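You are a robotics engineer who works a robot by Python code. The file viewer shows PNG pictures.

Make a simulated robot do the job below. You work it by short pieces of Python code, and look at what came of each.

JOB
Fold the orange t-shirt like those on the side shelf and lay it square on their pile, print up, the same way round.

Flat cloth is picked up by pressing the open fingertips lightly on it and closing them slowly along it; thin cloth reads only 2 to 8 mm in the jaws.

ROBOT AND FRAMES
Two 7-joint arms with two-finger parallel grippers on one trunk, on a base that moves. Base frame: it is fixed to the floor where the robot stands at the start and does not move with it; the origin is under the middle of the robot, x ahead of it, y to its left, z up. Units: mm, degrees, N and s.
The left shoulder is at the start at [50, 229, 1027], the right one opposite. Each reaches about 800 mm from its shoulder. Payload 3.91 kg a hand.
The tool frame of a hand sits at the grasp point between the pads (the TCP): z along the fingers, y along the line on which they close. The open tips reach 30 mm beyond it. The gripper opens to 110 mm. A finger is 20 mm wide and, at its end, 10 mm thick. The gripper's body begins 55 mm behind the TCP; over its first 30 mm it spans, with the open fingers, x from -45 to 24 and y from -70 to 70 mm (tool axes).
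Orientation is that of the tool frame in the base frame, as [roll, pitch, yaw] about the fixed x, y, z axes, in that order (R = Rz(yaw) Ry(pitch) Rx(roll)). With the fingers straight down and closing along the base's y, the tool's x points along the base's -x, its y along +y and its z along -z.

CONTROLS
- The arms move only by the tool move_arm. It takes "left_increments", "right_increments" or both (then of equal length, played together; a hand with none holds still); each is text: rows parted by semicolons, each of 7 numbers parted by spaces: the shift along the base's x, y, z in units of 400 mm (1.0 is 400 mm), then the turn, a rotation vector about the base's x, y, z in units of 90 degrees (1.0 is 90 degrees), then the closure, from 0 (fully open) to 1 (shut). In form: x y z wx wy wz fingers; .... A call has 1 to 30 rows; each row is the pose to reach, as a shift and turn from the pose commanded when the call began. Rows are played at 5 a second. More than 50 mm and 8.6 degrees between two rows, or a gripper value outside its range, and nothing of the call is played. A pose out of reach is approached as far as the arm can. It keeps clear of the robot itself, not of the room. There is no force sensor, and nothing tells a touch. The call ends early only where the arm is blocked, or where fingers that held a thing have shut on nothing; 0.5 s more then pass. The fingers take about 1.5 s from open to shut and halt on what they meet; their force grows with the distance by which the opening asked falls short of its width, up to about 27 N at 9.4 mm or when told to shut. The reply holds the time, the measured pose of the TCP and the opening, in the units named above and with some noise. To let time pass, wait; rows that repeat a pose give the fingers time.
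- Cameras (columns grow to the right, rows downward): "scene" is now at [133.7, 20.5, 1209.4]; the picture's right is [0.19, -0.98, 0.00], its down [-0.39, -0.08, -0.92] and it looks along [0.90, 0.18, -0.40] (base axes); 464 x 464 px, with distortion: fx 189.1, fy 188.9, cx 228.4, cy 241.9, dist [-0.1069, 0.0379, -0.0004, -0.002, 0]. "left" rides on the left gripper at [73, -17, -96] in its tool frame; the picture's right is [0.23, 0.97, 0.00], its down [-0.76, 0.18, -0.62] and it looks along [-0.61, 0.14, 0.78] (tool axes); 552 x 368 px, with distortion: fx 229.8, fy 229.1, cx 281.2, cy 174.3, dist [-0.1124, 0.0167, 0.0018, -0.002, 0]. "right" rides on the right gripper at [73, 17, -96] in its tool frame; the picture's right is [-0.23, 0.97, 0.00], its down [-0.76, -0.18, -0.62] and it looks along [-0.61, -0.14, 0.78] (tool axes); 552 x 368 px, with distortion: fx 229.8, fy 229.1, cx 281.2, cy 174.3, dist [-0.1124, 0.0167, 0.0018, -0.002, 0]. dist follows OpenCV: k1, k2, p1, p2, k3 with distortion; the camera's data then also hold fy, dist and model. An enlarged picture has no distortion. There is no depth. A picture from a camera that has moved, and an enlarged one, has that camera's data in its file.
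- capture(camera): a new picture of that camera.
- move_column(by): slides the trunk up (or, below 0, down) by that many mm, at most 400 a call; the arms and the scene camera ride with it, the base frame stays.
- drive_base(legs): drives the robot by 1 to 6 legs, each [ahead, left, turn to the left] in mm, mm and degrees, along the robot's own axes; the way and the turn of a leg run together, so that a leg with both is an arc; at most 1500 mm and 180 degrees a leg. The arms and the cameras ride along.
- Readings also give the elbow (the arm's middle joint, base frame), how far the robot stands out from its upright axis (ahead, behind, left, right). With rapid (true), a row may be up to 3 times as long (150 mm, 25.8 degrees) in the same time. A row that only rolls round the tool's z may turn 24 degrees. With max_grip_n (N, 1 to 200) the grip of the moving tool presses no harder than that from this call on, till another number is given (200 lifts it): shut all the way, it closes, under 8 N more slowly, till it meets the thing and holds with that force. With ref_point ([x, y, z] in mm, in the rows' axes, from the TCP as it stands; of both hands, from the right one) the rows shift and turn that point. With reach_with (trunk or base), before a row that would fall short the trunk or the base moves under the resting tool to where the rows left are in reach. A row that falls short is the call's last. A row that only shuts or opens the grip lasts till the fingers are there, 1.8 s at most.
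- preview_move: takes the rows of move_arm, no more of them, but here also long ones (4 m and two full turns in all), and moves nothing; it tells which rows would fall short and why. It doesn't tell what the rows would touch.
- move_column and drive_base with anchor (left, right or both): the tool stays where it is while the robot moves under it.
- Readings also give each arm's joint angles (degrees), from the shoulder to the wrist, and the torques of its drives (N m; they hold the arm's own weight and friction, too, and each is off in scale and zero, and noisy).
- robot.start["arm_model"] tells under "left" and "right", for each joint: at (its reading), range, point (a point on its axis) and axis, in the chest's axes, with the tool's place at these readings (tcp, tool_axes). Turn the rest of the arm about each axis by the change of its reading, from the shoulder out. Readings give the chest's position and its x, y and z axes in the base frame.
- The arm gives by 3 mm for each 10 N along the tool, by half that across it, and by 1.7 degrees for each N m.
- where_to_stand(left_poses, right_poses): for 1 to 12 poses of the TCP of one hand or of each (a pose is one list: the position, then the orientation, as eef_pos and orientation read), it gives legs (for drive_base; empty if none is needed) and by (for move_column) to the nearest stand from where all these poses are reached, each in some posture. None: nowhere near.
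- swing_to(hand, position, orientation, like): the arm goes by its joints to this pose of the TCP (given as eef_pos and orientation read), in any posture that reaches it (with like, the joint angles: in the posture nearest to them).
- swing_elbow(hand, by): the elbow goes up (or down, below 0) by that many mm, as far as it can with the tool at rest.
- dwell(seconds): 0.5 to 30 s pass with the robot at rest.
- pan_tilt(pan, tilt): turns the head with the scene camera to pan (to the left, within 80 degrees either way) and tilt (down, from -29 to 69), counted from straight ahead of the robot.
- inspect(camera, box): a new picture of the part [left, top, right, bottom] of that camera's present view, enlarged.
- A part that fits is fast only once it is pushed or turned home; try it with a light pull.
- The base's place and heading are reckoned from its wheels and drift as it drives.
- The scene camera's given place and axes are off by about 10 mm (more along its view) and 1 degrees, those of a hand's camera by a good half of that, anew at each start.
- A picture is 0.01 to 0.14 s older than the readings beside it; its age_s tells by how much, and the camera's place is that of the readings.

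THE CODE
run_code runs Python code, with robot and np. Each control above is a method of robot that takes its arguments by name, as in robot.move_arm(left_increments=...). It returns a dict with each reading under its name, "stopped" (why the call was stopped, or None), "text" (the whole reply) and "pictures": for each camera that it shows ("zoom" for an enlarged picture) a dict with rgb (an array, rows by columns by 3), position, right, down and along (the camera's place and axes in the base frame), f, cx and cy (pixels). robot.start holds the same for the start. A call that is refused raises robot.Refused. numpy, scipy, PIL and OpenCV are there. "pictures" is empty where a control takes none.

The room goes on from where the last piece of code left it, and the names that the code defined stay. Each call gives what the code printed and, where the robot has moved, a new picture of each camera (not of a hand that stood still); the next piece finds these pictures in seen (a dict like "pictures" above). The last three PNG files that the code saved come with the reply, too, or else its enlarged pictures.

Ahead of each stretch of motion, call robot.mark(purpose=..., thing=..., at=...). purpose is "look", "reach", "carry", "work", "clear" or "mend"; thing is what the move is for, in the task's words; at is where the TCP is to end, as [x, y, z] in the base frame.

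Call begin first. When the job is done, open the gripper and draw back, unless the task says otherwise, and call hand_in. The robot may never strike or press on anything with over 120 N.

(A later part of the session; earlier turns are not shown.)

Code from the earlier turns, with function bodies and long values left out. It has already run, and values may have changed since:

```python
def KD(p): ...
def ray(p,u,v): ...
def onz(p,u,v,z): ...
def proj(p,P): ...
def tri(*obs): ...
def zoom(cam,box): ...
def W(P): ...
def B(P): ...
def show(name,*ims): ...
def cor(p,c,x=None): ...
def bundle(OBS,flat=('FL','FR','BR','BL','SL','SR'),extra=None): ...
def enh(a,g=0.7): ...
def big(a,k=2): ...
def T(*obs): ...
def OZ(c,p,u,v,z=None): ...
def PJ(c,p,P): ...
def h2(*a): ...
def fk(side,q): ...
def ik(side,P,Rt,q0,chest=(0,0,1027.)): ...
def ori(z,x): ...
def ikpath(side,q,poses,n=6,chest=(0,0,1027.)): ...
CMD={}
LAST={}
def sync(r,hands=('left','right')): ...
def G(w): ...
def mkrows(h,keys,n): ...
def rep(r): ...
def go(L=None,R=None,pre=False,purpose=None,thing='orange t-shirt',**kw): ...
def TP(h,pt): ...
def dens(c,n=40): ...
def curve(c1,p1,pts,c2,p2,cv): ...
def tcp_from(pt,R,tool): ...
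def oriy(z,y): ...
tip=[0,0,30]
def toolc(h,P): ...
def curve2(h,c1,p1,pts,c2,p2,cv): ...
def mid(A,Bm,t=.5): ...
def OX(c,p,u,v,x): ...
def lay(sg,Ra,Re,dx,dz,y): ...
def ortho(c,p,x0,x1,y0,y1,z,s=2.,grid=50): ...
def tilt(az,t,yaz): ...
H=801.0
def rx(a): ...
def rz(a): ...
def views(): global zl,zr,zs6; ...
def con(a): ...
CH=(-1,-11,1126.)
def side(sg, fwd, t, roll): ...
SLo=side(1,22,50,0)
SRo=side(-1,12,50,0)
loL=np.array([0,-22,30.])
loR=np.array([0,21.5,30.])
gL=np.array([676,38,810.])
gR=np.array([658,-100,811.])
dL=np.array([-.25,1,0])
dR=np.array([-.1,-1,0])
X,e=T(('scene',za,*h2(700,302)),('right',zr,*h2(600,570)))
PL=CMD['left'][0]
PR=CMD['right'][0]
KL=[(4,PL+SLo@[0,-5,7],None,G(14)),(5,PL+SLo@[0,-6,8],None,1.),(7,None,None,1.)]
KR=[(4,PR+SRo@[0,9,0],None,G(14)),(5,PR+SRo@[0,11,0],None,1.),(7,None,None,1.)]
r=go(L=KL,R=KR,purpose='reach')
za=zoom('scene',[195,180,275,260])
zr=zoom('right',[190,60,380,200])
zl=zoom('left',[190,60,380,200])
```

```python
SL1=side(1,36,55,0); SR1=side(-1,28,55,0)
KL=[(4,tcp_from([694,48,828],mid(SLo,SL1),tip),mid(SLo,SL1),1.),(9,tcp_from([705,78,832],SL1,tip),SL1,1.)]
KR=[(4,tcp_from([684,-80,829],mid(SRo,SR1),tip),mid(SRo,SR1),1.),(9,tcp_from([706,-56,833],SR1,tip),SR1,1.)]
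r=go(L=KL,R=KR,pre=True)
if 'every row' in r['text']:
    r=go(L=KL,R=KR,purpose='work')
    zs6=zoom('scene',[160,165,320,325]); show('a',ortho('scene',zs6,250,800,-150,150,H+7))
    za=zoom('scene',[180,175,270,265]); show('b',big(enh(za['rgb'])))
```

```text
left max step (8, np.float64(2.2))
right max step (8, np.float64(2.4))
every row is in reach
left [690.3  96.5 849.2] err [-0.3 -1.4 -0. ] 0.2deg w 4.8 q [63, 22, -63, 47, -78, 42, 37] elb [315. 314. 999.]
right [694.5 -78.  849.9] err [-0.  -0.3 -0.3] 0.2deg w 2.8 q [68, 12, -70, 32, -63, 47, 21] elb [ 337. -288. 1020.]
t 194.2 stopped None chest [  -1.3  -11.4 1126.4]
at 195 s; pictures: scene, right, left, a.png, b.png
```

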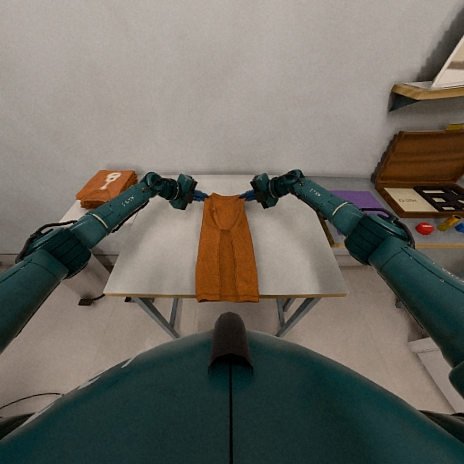

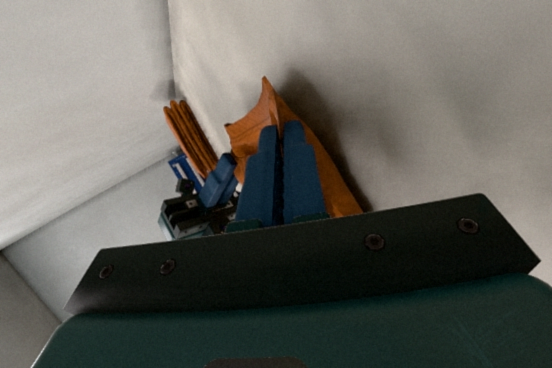

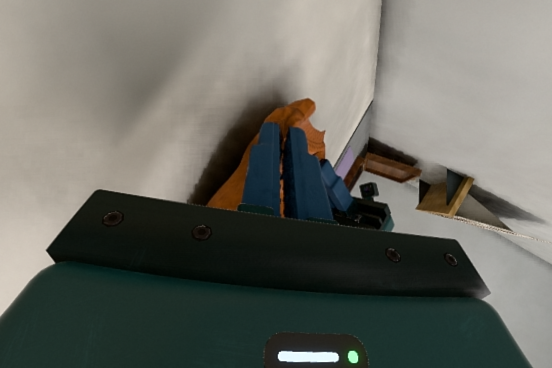

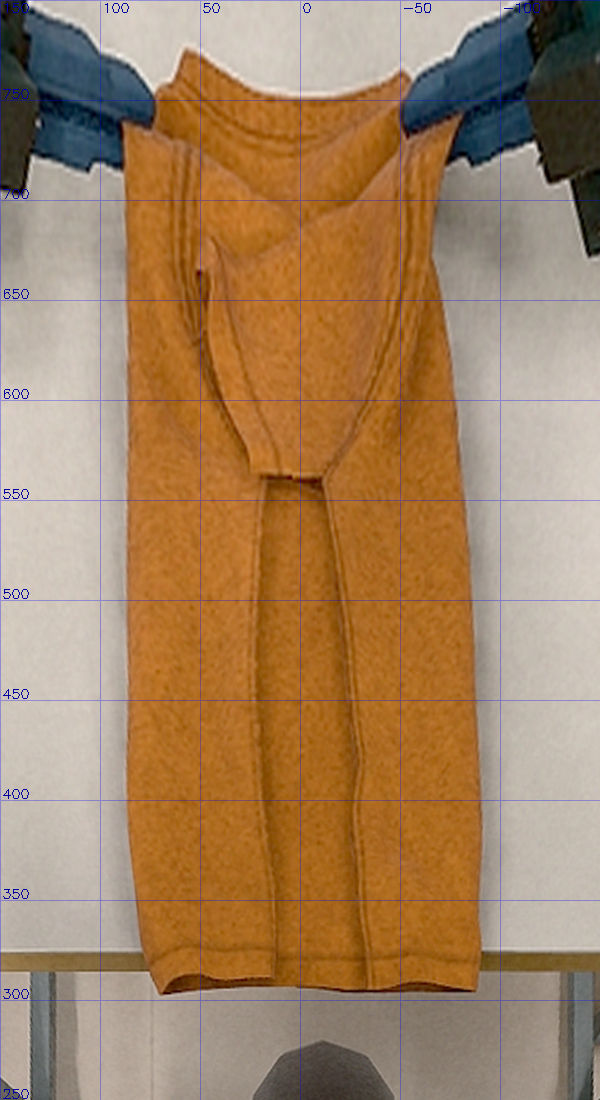

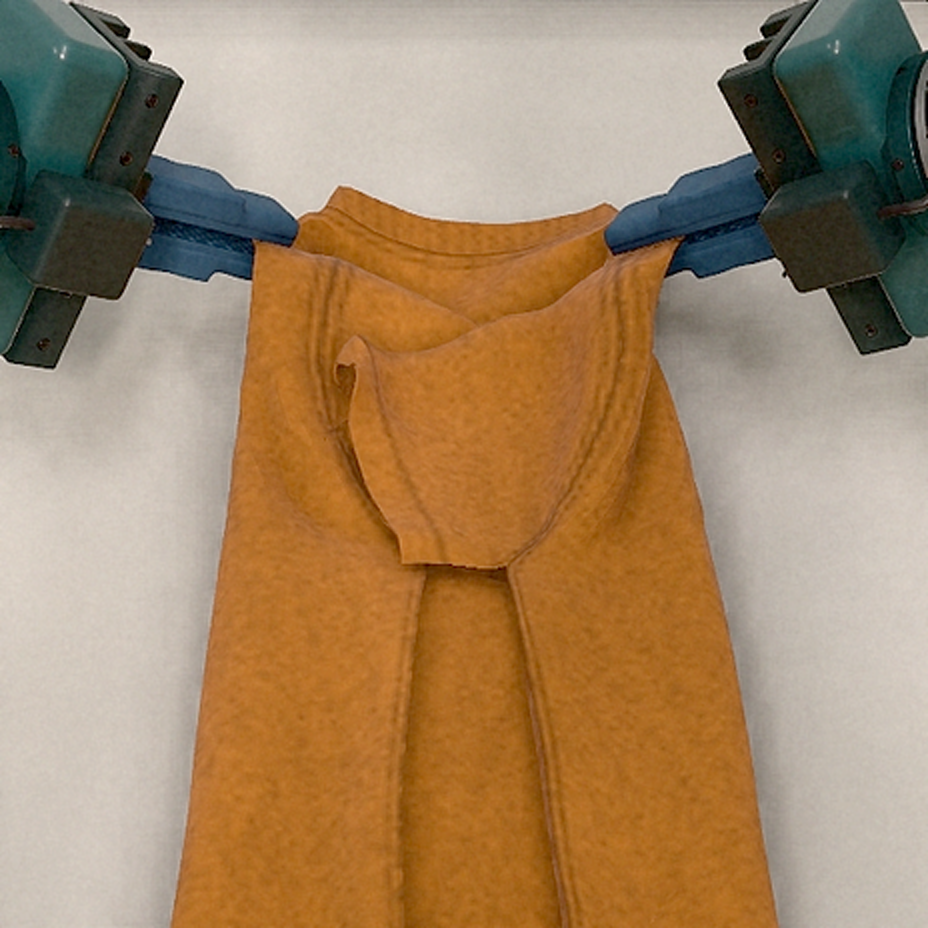

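```python
print(CMD)
zs=zoom('scene',[130,130,350,350])
cl=robot.capture(camera='left'); cr=robot.capture(camera='right')
print(cl.keys())
```

```text
{'left': [array([690.6,  97.9, 849.2]), array([[ 0.8,  0.3,  0.5],
       [ 0.6, -0.5, -0.7],
       [ 0. ,  0.8, -0.6]]), np.float64(1.0)], 'right': [array([694.5, -77.7, 850.2]), array([[ 0.9, -0.3,  0.4],
       [-0.5, -0.5,  0.7],
       [ 0. , -0.8, -0.6]]), np.float64(1.0)]}
dict_keys(['stopped', 'text', 'taken', 'pictures'])
at 195 s; pictures: 297_zoom.png
```

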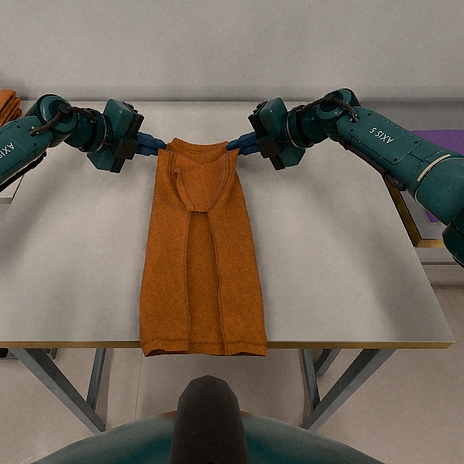

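```python
zs6=zoom('scene',[160,165,320,325])
show('a',enh(cl['pictures']['left']['rgb']),enh(cr['pictures']['right']['rgb']))
show('b',ortho('scene',zs,270,780,-160,160,H+8,s=1.6), enh(zs6['rgb']))
print(TP('left',tip),TP('right',tip))
```

```text
[704.8  76.7 831.9] [705.9 -56.3 832.7]
at 195 s; pictures: a.png, b.png
```

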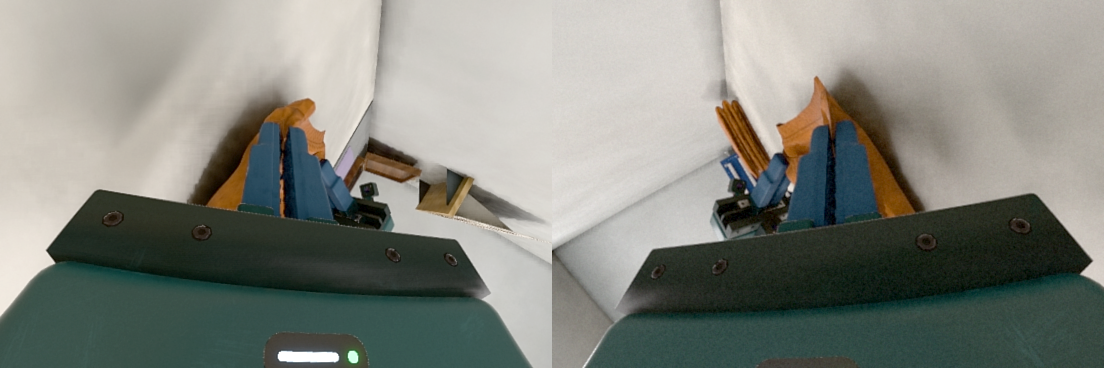

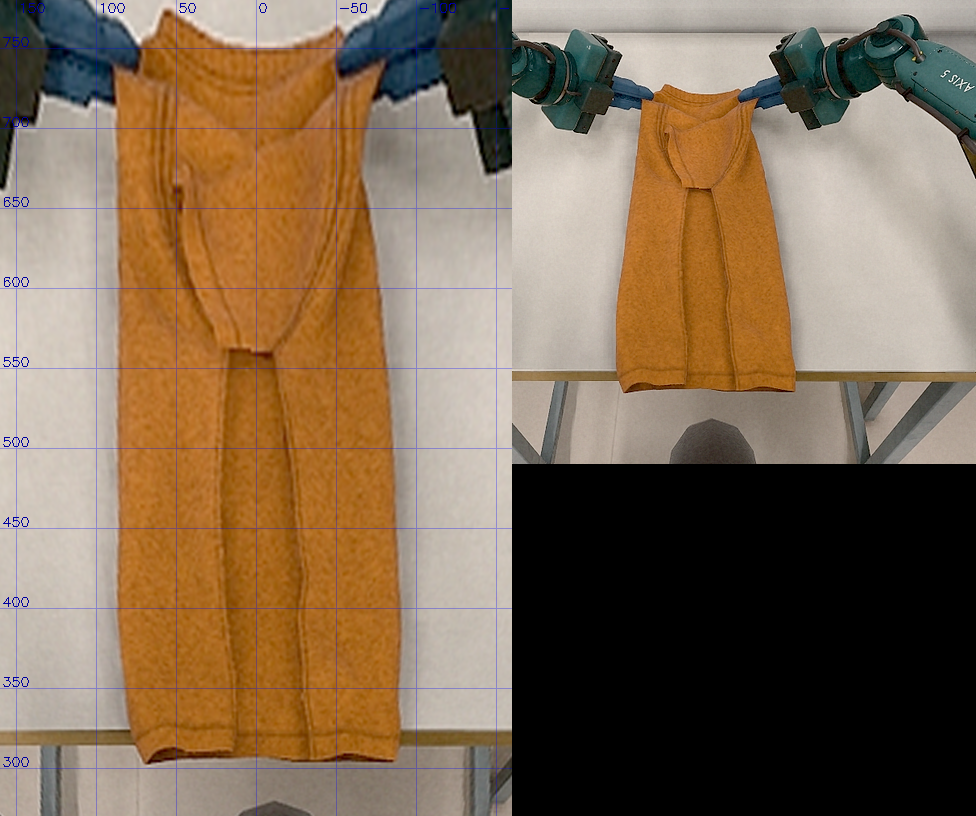

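```python
def kk(sg,rows):
    out=[]
    for t,(x,y,z),fwd,tl,roll in rows:
        R=side(sg,fwd,tl,roll); out.append((t,tcp_from((x,y,z),R,tip),R,None))
    return out
Lk=kk(1,[(5,(672,76,895),33,62,22),(10,(605,73,955),24,72,55),(15,(525,70,982),10,78,92)])
Rk=kk(-1,[(5,(672,-58,895),27,62,22),(10,(605,-61,955),22,72,55),(15,(525,-64,982),10,75,92)])
go(Lk,Rk,pre=True)
Lk2=kk(1,[(5,(475,67,955),2,72,115),(11,(408,64,893),-8,62,148),(17,(350,63,838),-18,52,180)])
Rk2=kk(-1,[(5,(475,-67,955),4,70,115),(11,(408,-70,893),-2,61,148),(17,(350,-71,838),-6,52,180)])
for h,k in(('left',Lk+Lk2),('right',Rk+Rk2)):
    ikpath(h,np.array(LAST[h+'_joint angles'],float),[(p,R) for _,p,R,_ in k],n=5,chest=CH)
print({h:[j['range'] for j in robot.start['arm_model'][h]['joints']] if 'joints' in robot.start['arm_model'][h] else robot.start['arm_model'][h].keys() for h in('left','right')})
```

```text
left max step (19, np.float64(10.5))
right max step (19, np.float64(10.3))
every row is in reach
left [657.6  98.2 909.1] [ 60.  31. -59.  66. -77.  41.  20.] 0.0 elbow [292. 363. 999.]
left [593.4  99.1 964.3] [ 52.  39. -48.  83. -69.  45. -19.] 0.0 elbow [255. 400. 982.]
left [519.9  98.9 988.2] [ 43.  41. -37.  92. -61.  57. -64.] 0.0 elbow [225. 411. 959.]
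left [474.   95.5 964.3] [ 40.  42. -37.  97. -63.  64. -87.] 0.2 elbow [212. 418. 954.]
left [411.7  90.2 907.1] [  33.   43.  -38.  104.  -72.   72. -121.] 0.0 elbow [191. 422. 940.]
left [357.3  85.5 856.5] [  26.   40.  -36.  109.  -84.   81. -155.] 0.2 elbow [172. 410. 914.]
right [660.  -81.6 909.1] [ 66.  26. -68.  59. -66.  42.  11.] 0.0 elbow [ 313. -361. 1016.]
right [594.3 -87.5 964.3] [ 58.  37. -58.  81. -65.  40. -21.] 0.0 elbow [ 272. -414.  998.]
right [520.  -92.5 989.8] [ 50.  42. -48.  93. -61.  51. -61.] 0.0 elbow [ 242. -436.  981.]
right [473.  -95.1 965.3] [ 45.  45. -46. 100. -64.  56. -83.] 0.2 elbow [ 222. -448.  974.]
right [408.9 -96.2 907.5] [  37.   48.  -46.  109.  -73.   59. -115.] 0.0 elbow [ 192. -461.  961.]
right [352.5 -94.5 856.5] [  29.   49.  -47.  117.  -86.   62. -143.] 0.1 elbow [ 166. -464.  945.]
{'left': dict_keys(['at', 'range', 'point', 'axis', 'slides', 'tcp', 'tool_axes']), 'right': dict_keys(['at', 'range', 'point', 'axis', 'slides', 'tcp', 'tool_axes'])}
at 195 s; pictures: scene
```

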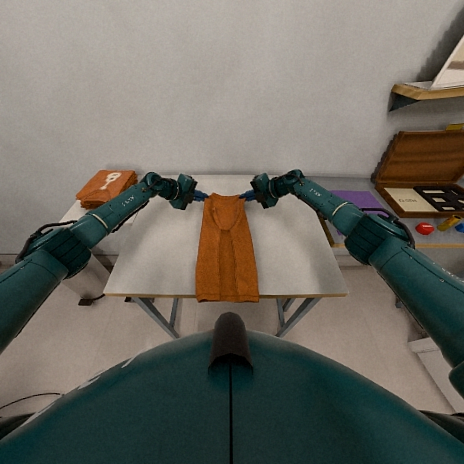

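```python
print({h:robot.start['arm_model'][h]['range'] for h in('left','right')})
Lk=kk(1,[(6,(672,76,895),33,62,24),(12,(605,73,955),24,72,56),(19,(522,70,980),10,78,92)])
Rk=kk(-1,[(6,(672,-58,895),27,62,24),(12,(605,-61,955),22,72,56),(19,(522,-64,980),10,75,92)])
r=go(Lk,Rk,purpose='work')
zs=zoom('scene',[150,130,320,330])
```

```text
{'left': [[-66.0, 170.0], [-23.0, 147.0], [-147.0, 147.0], [2.0, 144.0], [-164.0, 164.0], [-115.0, 115.0], [-172.0, 172.0]], 'right': [[-66.0, 170.0], [-23.0, 147.0], [-147.0, 147.0], [2.0, 144.0], [-164.0, 164.0], [-115.0, 115.0], [-172.0, 172.0]]}
left [516.5  98.1 986.5] err [-0.4 -0.8  0.3] 0.2deg w 3.2 q [42, 41, -37, 92, -61, 57, -64] elb [222. 412. 957.]
right [517.2 -93.7 987.5] err [ 0.2 -1.2 -0.3] 0.2deg w 2.6 q [49, 42, -47, 94, -61, 51, -61] elb [ 239. -436.  979.]
t 199.4 stopped None chest [  -1.3  -11.4 1126.4]
at 200 s; pictures: scene, right, left, 304_zoom.png
```

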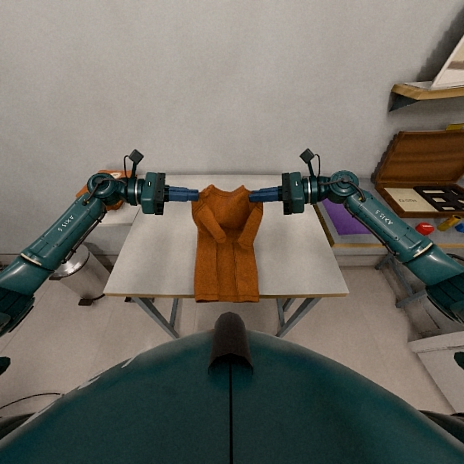

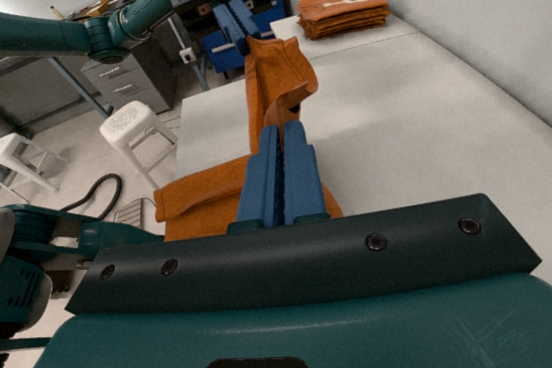

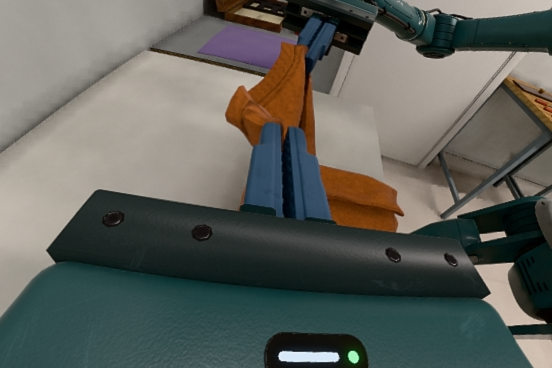

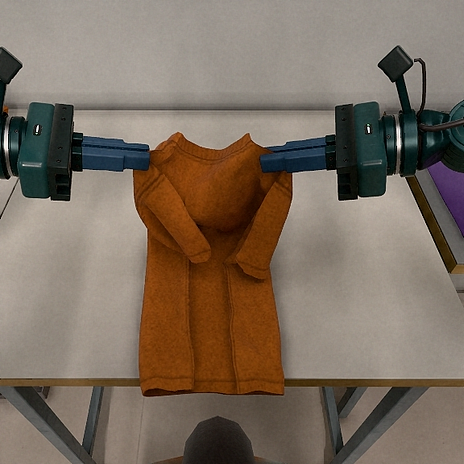

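```python
z1=zoom('scene',[183,178,273,268])
z2=zoom('right',[130,20,370,260])
z3=zoom('left',[200,20,440,260])
show('a',big(enh(z1['rgb'])))
show('b',big(enh(z2['rgb'])),enh(z3['rgb']))
```

```text
at 200 s; pictures: a.png, b.png
```

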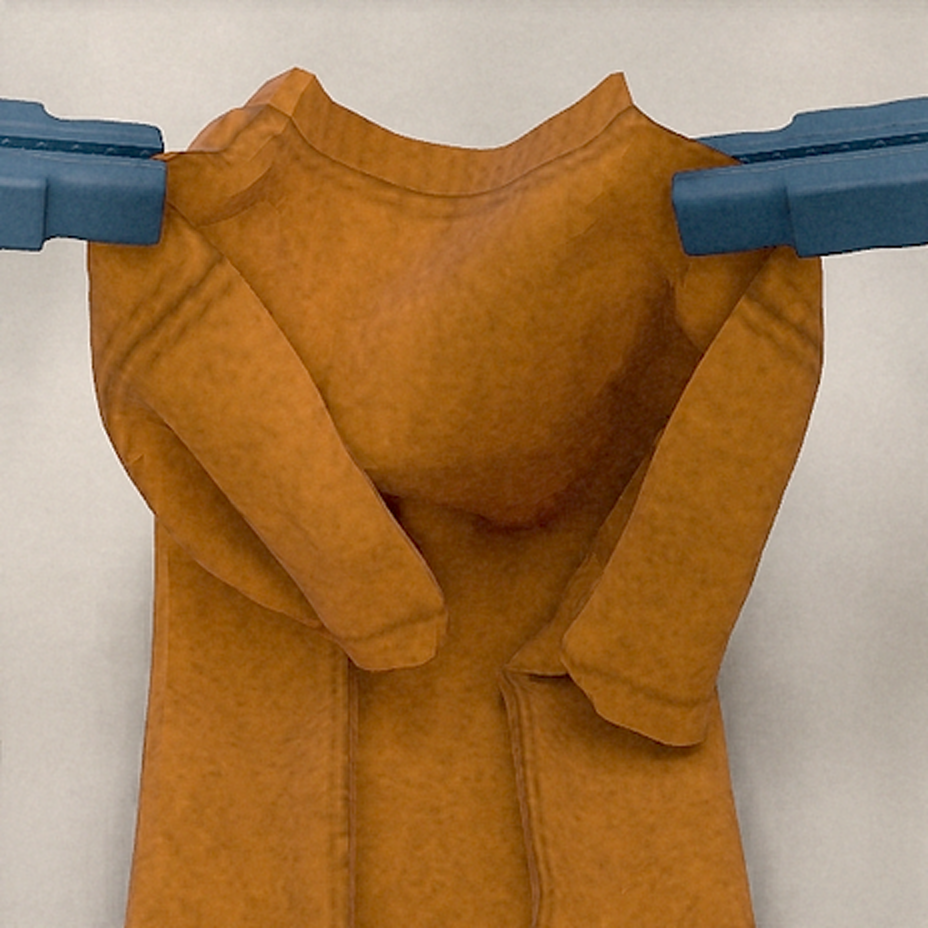

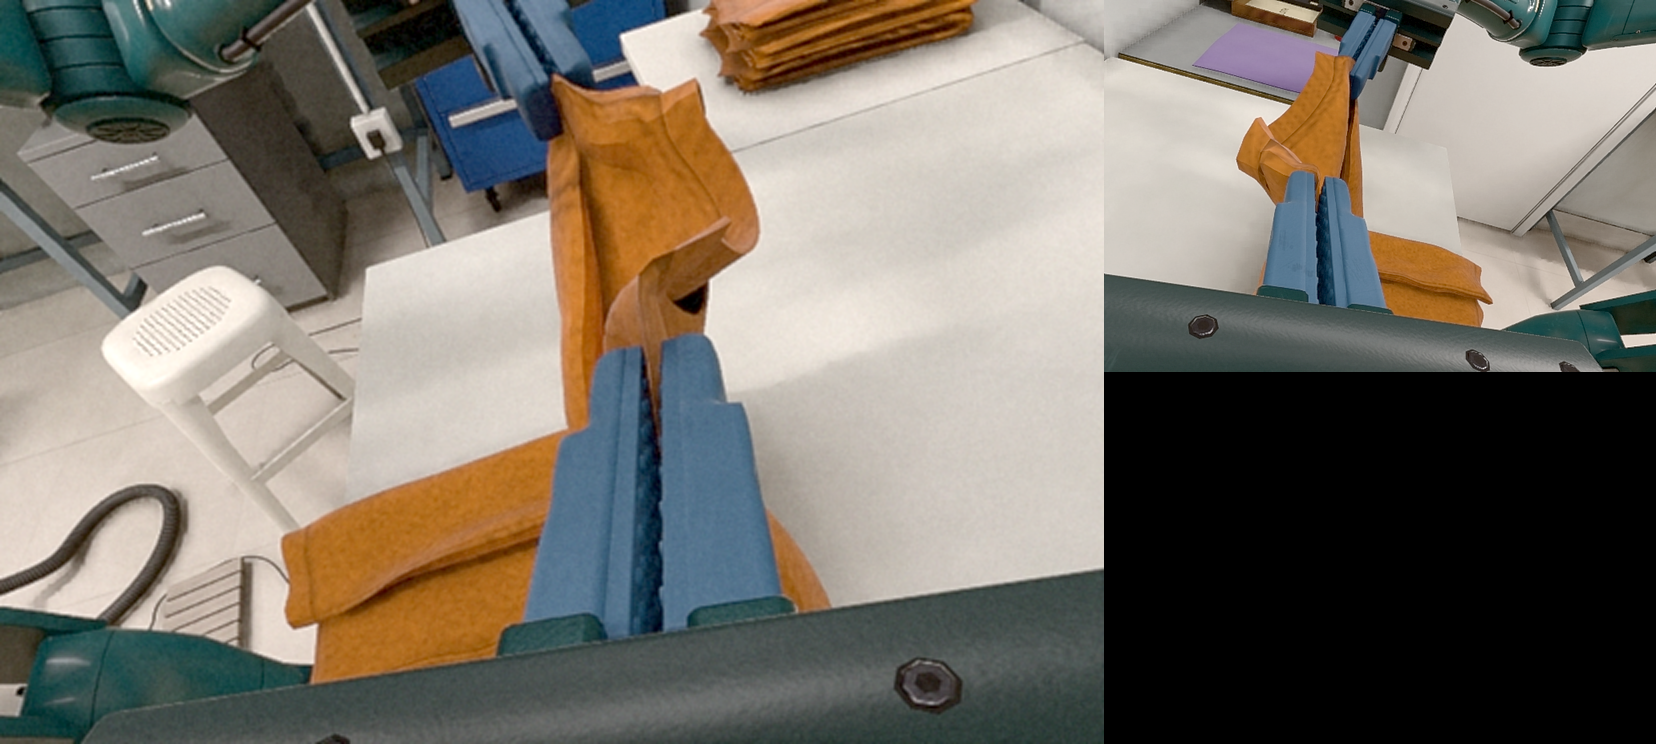

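```python
for nm,(u,v) in dict(rs_out=(700,742),rs_in=(565,650),ls_out=(355,668),ls_in=(443,640),rflap=(503,672),rsh=(820,370),lsh=(100,420),neckL=(300,70),neckR=(620,75)).items():
    print(nm,[OZ('scene',z1,*h2(u,v),z).round(0).tolist() for z in (815,835,855,875,950,1000)])
print(T(('scene',z1,*h2(300,70)),('right',z2,*h2(695,82))))
print(T(('scene',z1,*h2(620,75)),('right',z2,*h2(728,217))))
show('a',ortho('scene',zs,270,560,-160,160,H+8,s=2))
```

```text
rs_out [[469.0, -79.0, 815.0], [453.0, -76.0, 835.0], [438.0, -73.0, 855.0], [423.0, -70.0, 875.0], [366.0, -58.0, 950.0], [328.0, -51.0, 1000.0]]
rs_in [[505.0, -39.0, 815.0], [488.0, -38.0, 835.0], [471.0, -37.0, 855.0], [455.0, -35.0, 875.0], [392.0, -30.0, 950.0], [350.0, -27.0, 1000.0]]
ls_out [[497.0, 27.0, 815.0], [481.0, 25.0, 835.0], [465.0, 24.0, 855.0], [448.0, 22.0, 875.0], [386.0, 17.0, 950.0], [345.0, 13.0, 1000.0]]
ls_in [[509.0, -1.0, 815.0], [492.0, -1.0, 835.0], [475.0, -1.0, 855.0], [458.0, -2.0, 875.0], [395.0, -3.0, 950.0], [352.0, -4.0, 1000.0]]
rflap [[496.0, -20.0, 815.0], [480.0, -19.0, 835.0], [463.0, -19.0, 855.0], [447.0, -18.0, 875.0], [385.0, -16.0, 950.0], [344.0, -15.0, 1000.0]]
rsh [[637.0, -135.0, 815.0], [614.0, -130.0, 835.0], [592.0, -124.0, 855.0], [569.0, -119.0, 875.0], [485.0, -98.0, 950.0], [429.0, -84.0, 1000.0]]
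lsh [[610.0, 121.0, 815.0], [589.0, 115.0, 835.0], [567.0, 109.0, 855.0], [546.0, 104.0, 875.0], [466.0, 83.0, 950.0], [413.0, 69.0, 1000.0]]
neckL [[824.0, 62.0, 815.0], [794.0, 59.0, 835.0], [763.0, 56.0, 855.0], [733.0, 53.0, 875.0], [618.0, 42.0, 950.0], [542.0, 34.0, 1000.0]]
neckR [[821.0, -73.0, 815.0], [791.0, -70.0, 835.0], [761.0, -67.0, 855.0], [730.0, -64.0, 875.0], [616.0, -54.0, 950.0], [540.0, -47.0, 1000.0]]
(array([556.9,  36.2, 991.9]), [1.5, 1.5])
(array([543.1, -46.3, 999.8]), [1.7, 1.7])
at 200 s; pictures: a.png
```

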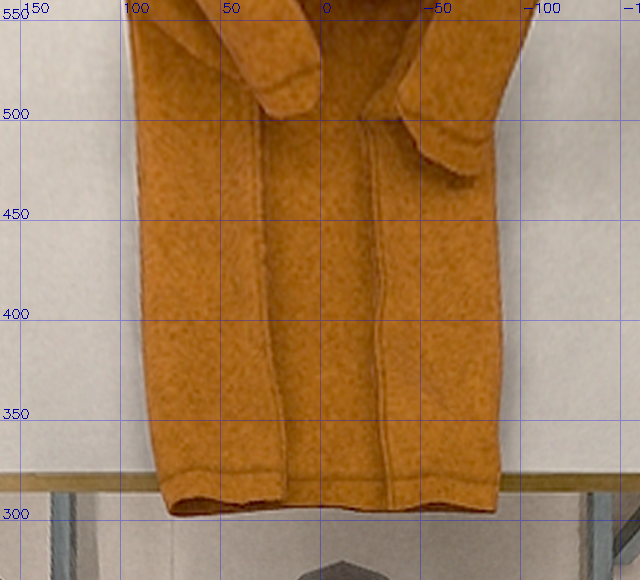

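```python
Lk=kk(1,[(4,(478,78,972),4,75,110),(9,(428,84,938),-4,69,132)])
Rk=kk(-1,[(4,(478,-56,972),6,73,110),(9,(428,-50,938),2,68,132)])
r=go(Lk,Rk,purpose='work')
zs=zoom('scene',[170,190,300,320])
z2=zoom('right',[100,20,400,290])
z3=zoom('left',[160,20,460,290])
show('a',big(enh(zs['rgb'])))
show('b',enh(z3['rgb']),enh(z2['rgb']))
```

```text
left [429.4 111.2 948.7] err [-0.6 -0.7 -0.1] 0.2deg w 3.2 q [33, 46, -32, 102, -64, 70, -106] elb [186. 432. 948.]
right [426.9 -77.7 948.6] err [-0.1  0.1 -0.6] 0.1deg w 2.6 q [40, 46, -46, 109, -70, 54, -96] elb [ 204. -454.  963.]
t 201.8 stopped None chest [  -1.4  -11.3 1126.4]
at 203 s; pictures: scene, right, left, a.png, b.png
```

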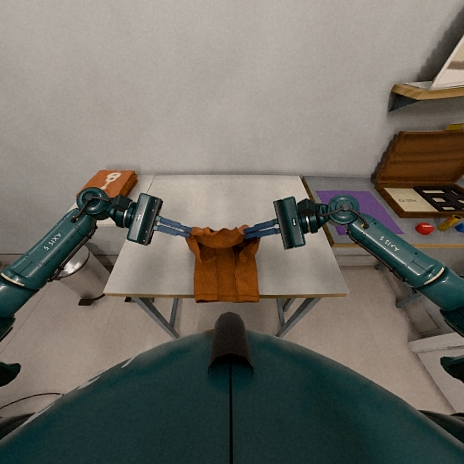

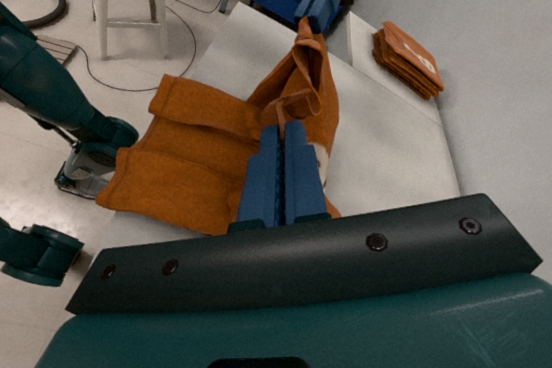

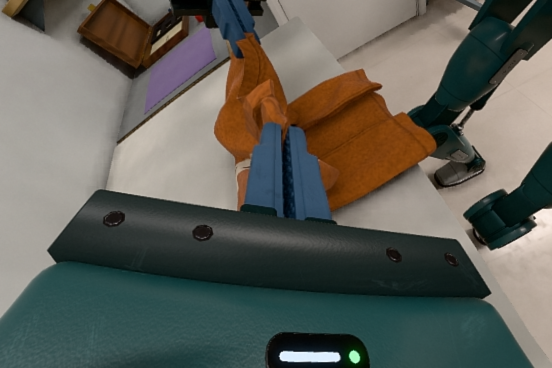

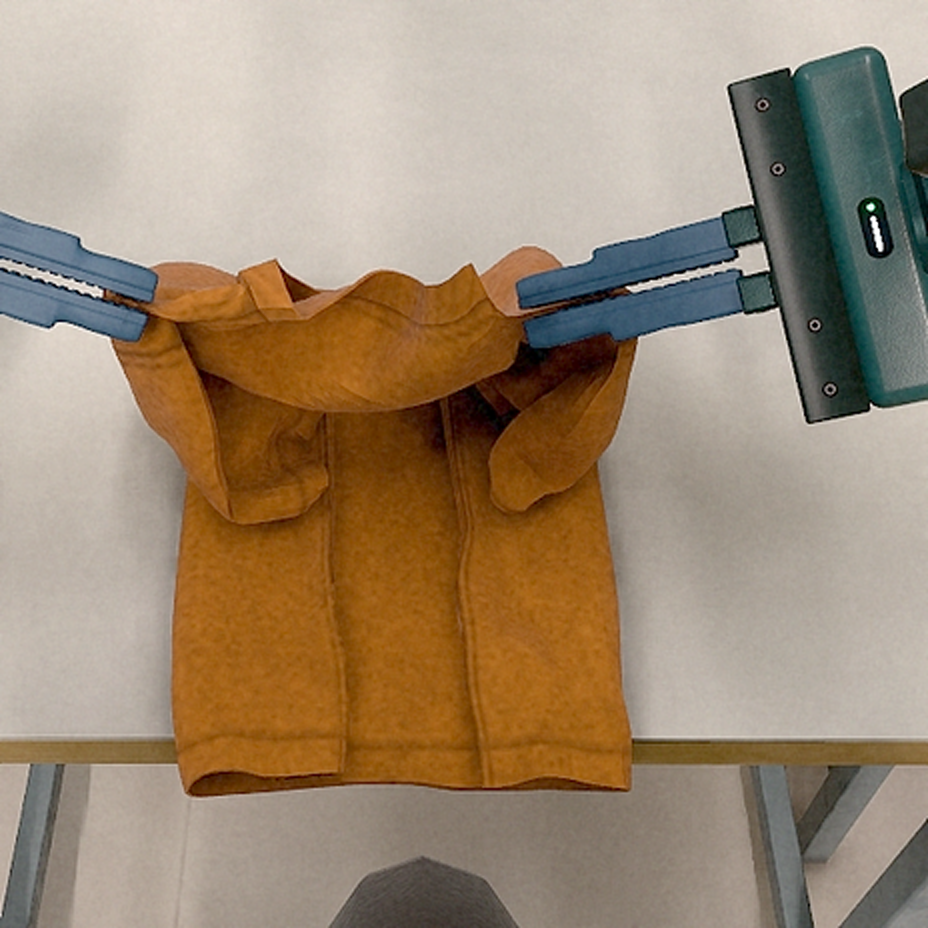

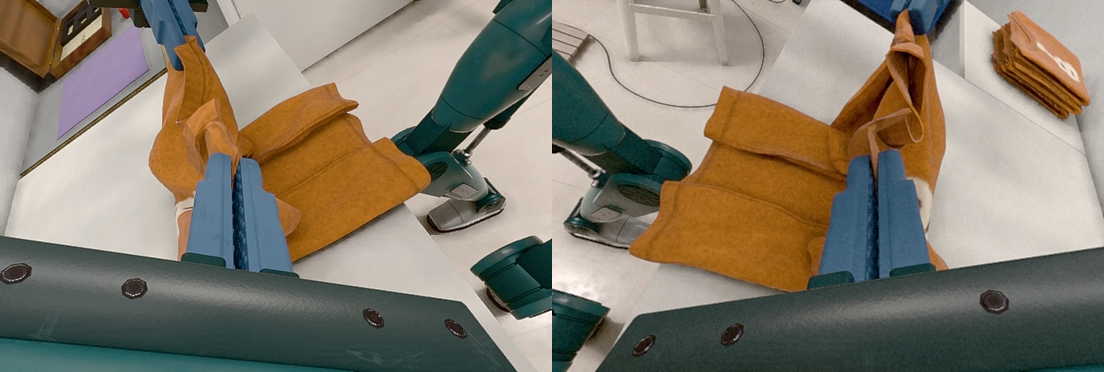

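```python
Lk=kk(1,[(5,(376,76,898),-11,61,156),(11,(340,68,842),-18,54,180)])
Rk=kk(-1,[(5,(376,-60,898),-2,60,156),(11,(340,-70,842),-6,54,180)])
r=go(Lk,Rk,purpose='work')
zs=zoom('scene',[170,205,295,330])
z2=zoom('right',[100,20,400,290])
z3=zoom('left',[160,20,460,290])
show('a',big(enh(zs['rgb'])),ortho('scene',zs,260,580,-160,160,H+20,s=2.5))
show('b',enh(z3['rgb']),enh(z2['rgb']))
```

```text
left [346.7  90.2 859.2] err [-0.8 -0.9 -0.4] 0.3deg w 3.0 q [26, 45, -38, 111, -79, 77, -156] elb [164. 427. 927.]
right [342.7 -94.7 859.4] err [ 0.1 -0.6 -0.2] 0.0deg w 2.6 q [31, 52, -51, 118, -82, 57, -144] elb [ 164. -477.  960.]
t 205.4 stopped None chest [  -1.3  -11.  1125.3]
at 206 s; pictures: scene, right, left, a.png, b.png
```

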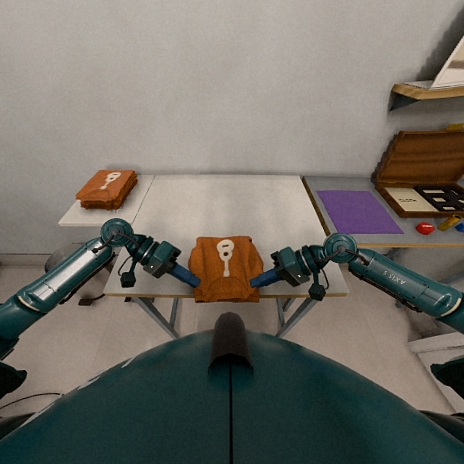

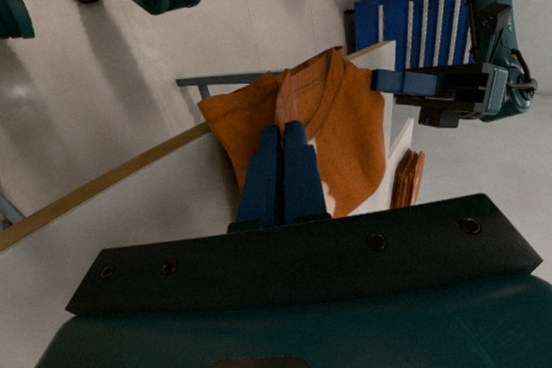

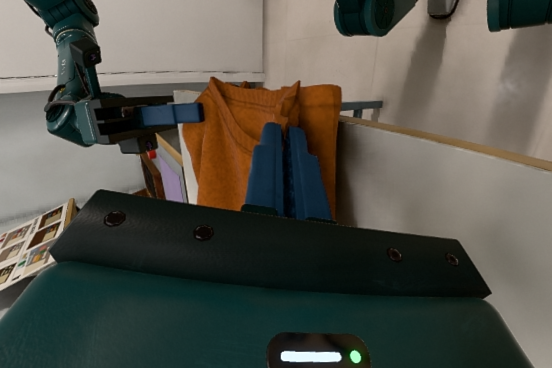

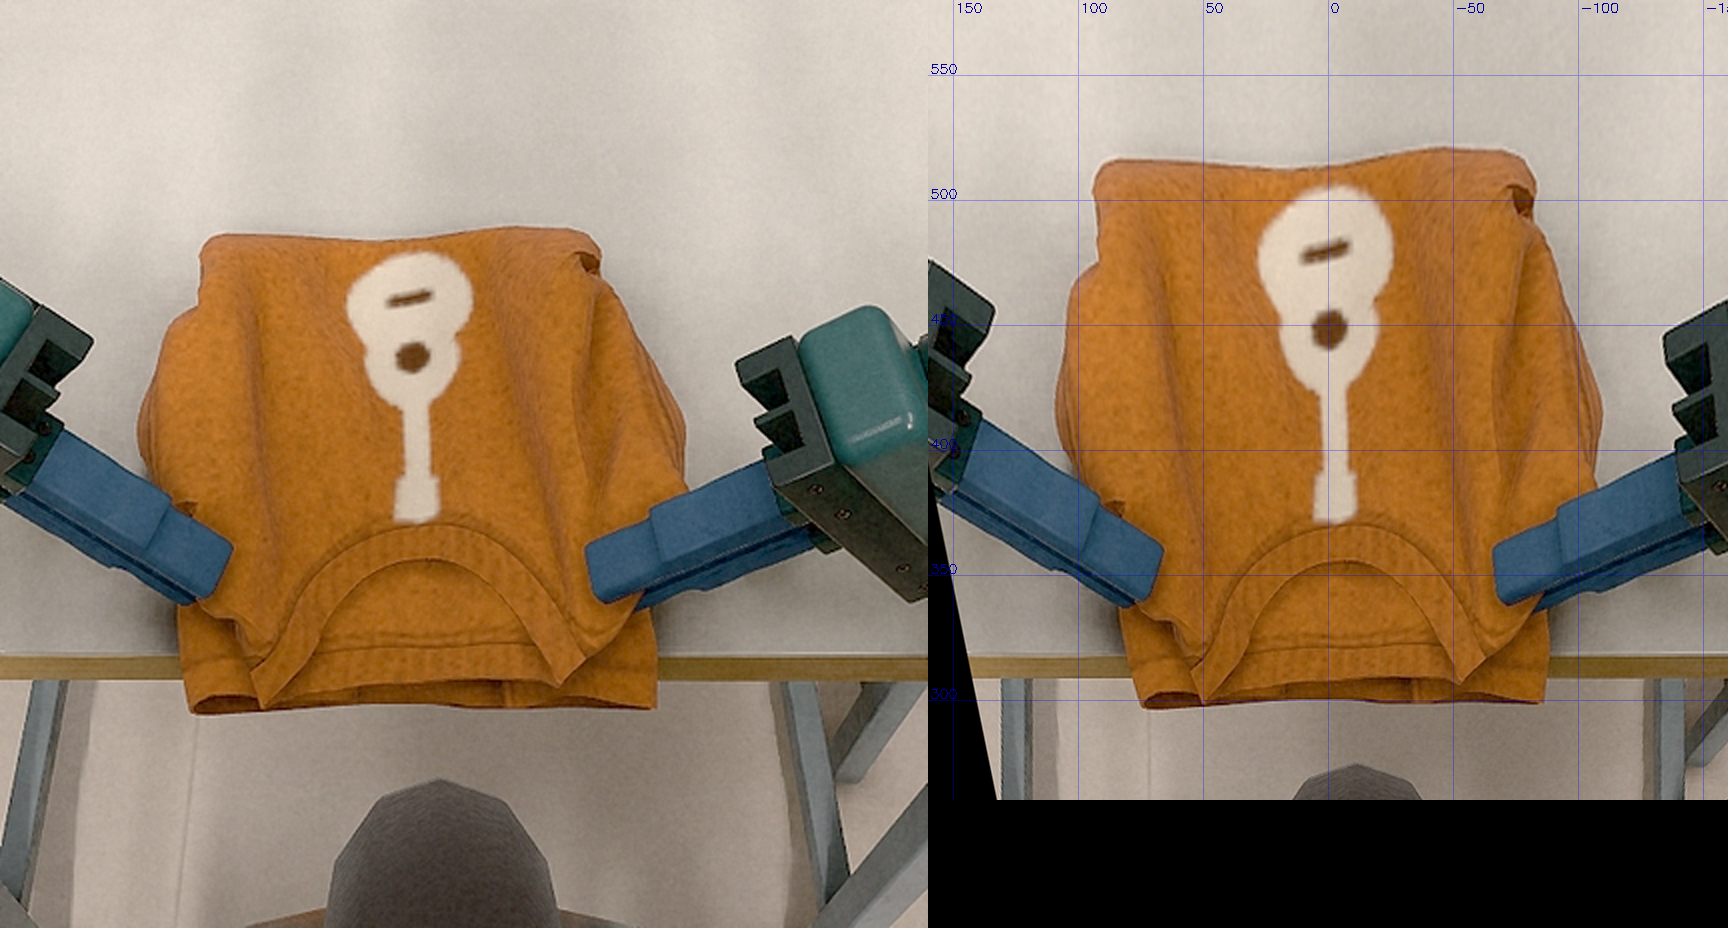

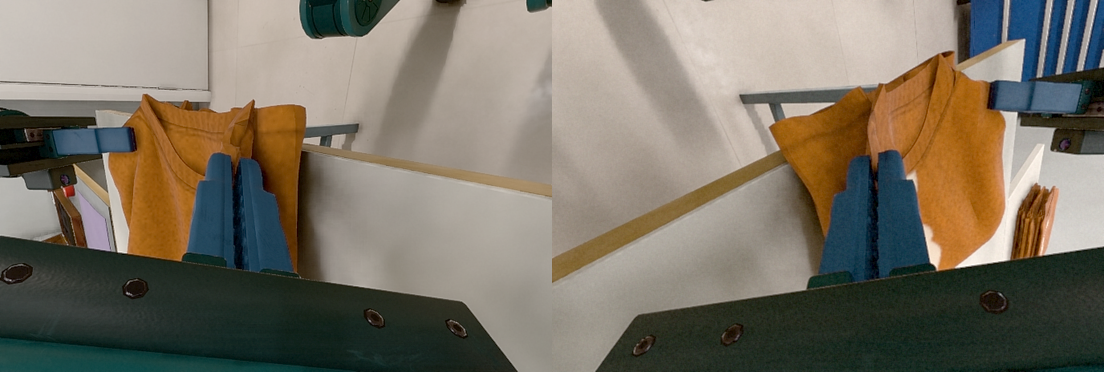

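```python
zp=zoom('scene',[68,152,148,232])
show('a',big(enh(zp['rgb'])),ortho('scene',zp,620,930,380,630,858,s=2.5))
show('b',ortho('scene',zs,260,580,-160,160,H+35,s=2.5))
```

```text
at 207 s; pictures: a.png, b.png
```

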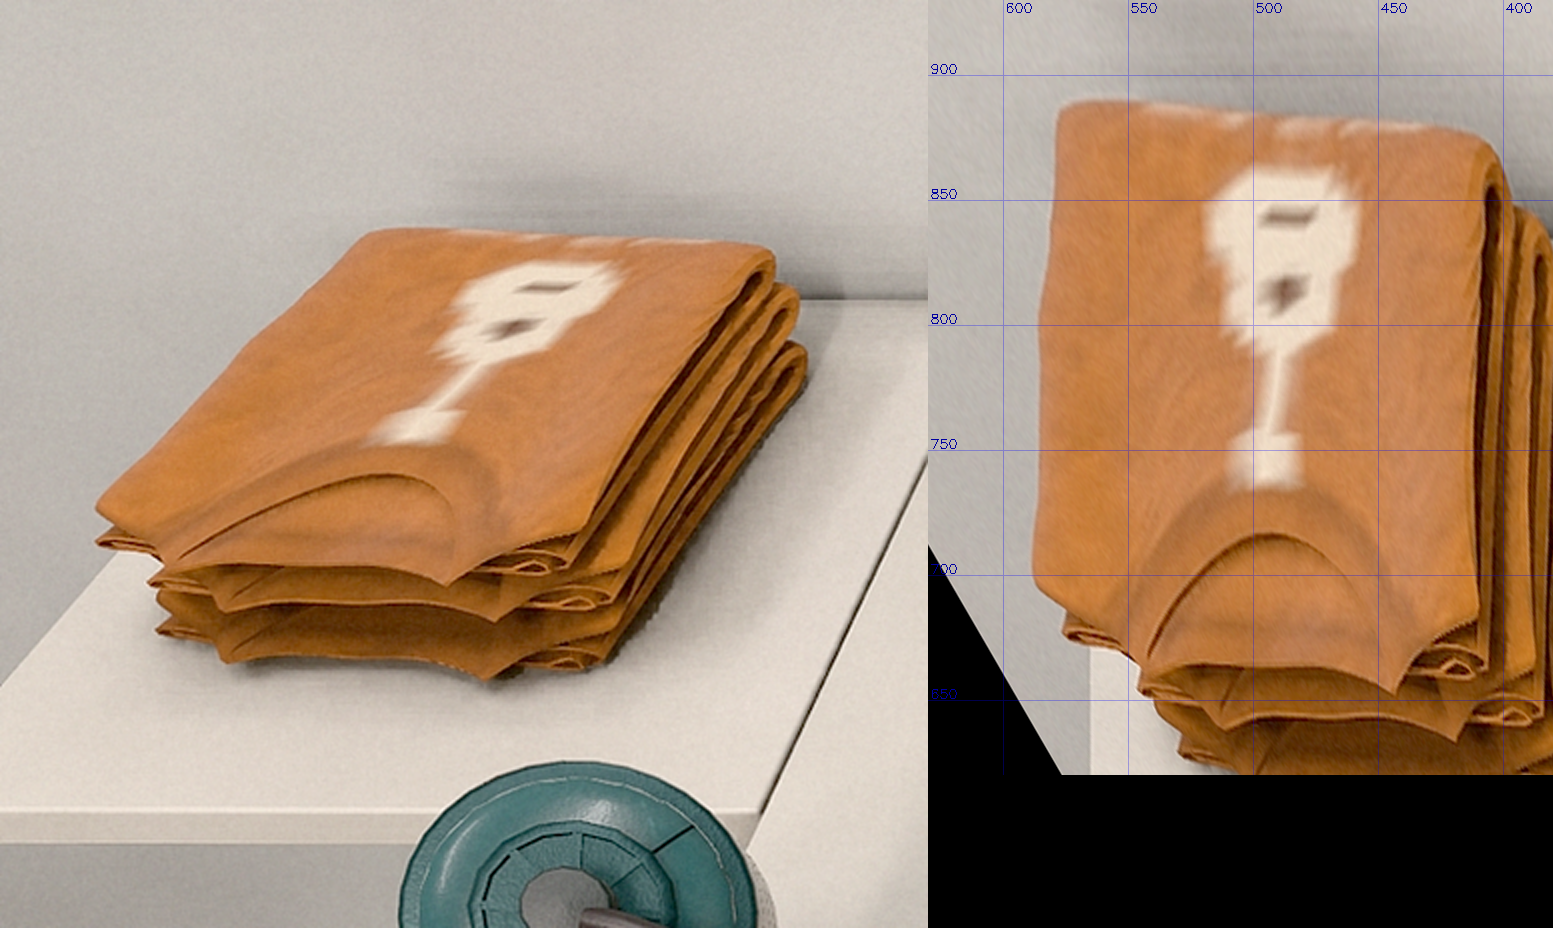

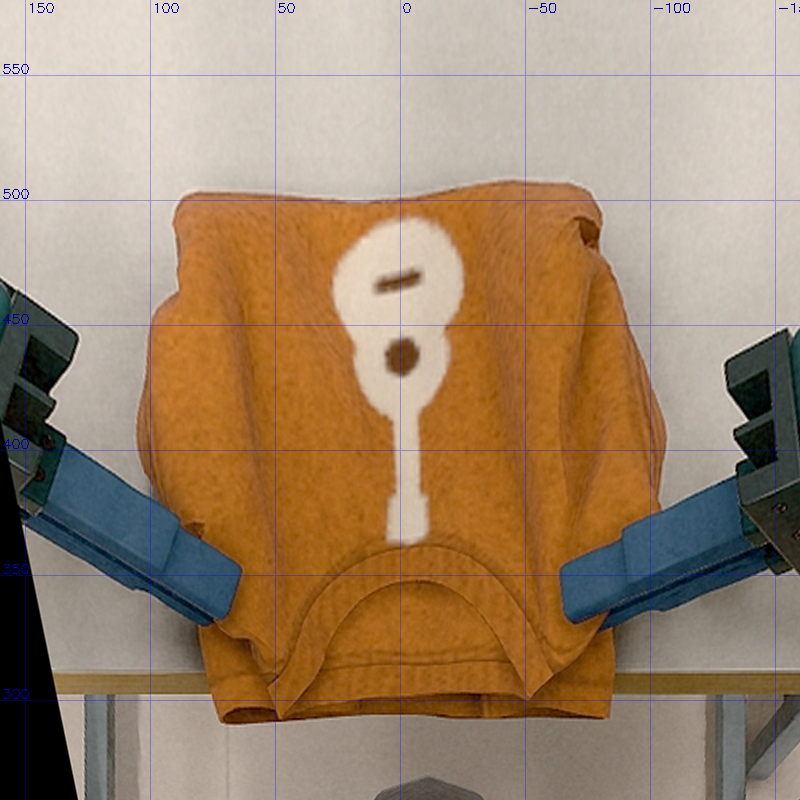

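```python
print(T(('scene',zs,*h2(262,706)),('left',z3,252,100)), T(('scene',zs,*h2(558,686)),('left',z3,143,95)))
RL=side(1,-18,56,180); RR=side(-1,-6,56,180)
def kt(p,R,g): return tcp_from(p,R,tip),R,g
Lk=[(3,*kt((336,67,827),RL,None))]
Rk=[(3,*kt((335,-73,828),RR,None))]
r=go(Lk,Rk,purpose='work')
Lk=[(3,*kt((336,65,831),RL,G(22))),(5,*kt((337,68,832),RL,G(22))),(10,*kt((346,108,842),RL,G(22))),(13,*kt((346,150,855),RL,G(22)))]
Rk=[(3,*kt((335,-71,832),RR,G(22))),(5,*kt((335,-74,833),RR,G(22))),(10,*kt((338,-116,843),RR,G(22))),(13,*kt((338,-155,856),RR,G(22)))]
r=go(Lk,Rk,purpose='clear')
zs=zoom('scene',[170,205,295,330])
z2=zoom('right',[100,20,400,290])
z3=zoom('left',[160,20,460,290])
show('a',big(enh(zs['rgb'])),ortho('scene',zs,260,580,-160,160,H+20,s=2.5))
show('b',enh(z3['rgb']),enh(z2['rgb']))
```

```text
(array([304.4,  51. , 810.2]), [0.8, 0.8]) (array([304.2, -52. , 833.6]), [2.7, 2.7])
left [344.   90.2 844. ] err [ 0.3 -0.5  0.2] 0.2deg w 3.0 q [24, 44, -38, 109, -79, 76, -160] elb [157. 425. 921.]
right [337.8 -98.6 844.5] err [ 0.2 -0.9 -0.3] 0.2deg w 2.6 q [28, 53, -51, 117, -80, 55, -149] elb [ 154. -479.  956.]
t 207.8 stopped None chest [  -1.3  -11.  1125.3]
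left [353.3 173.  871.9] err [-0.4 -0.7  0.1] 0.2deg w 21.8 q [22, 54, -30, 107, -68, 82, -167] elb [137. 464. 958.]
right [ 340.4 -180.1  872.6] err [-0.2 -0.3 -0.2] 0.3deg w 21.6 q [24, 66, -42, 117, -65, 60, -162] elb [ 118. -518. 1005.]
t 211.1 stopped None chest [  -1.3  -11.1 1125.3]
at 211 s; pictures: scene, right, left, a.png, b.png
```

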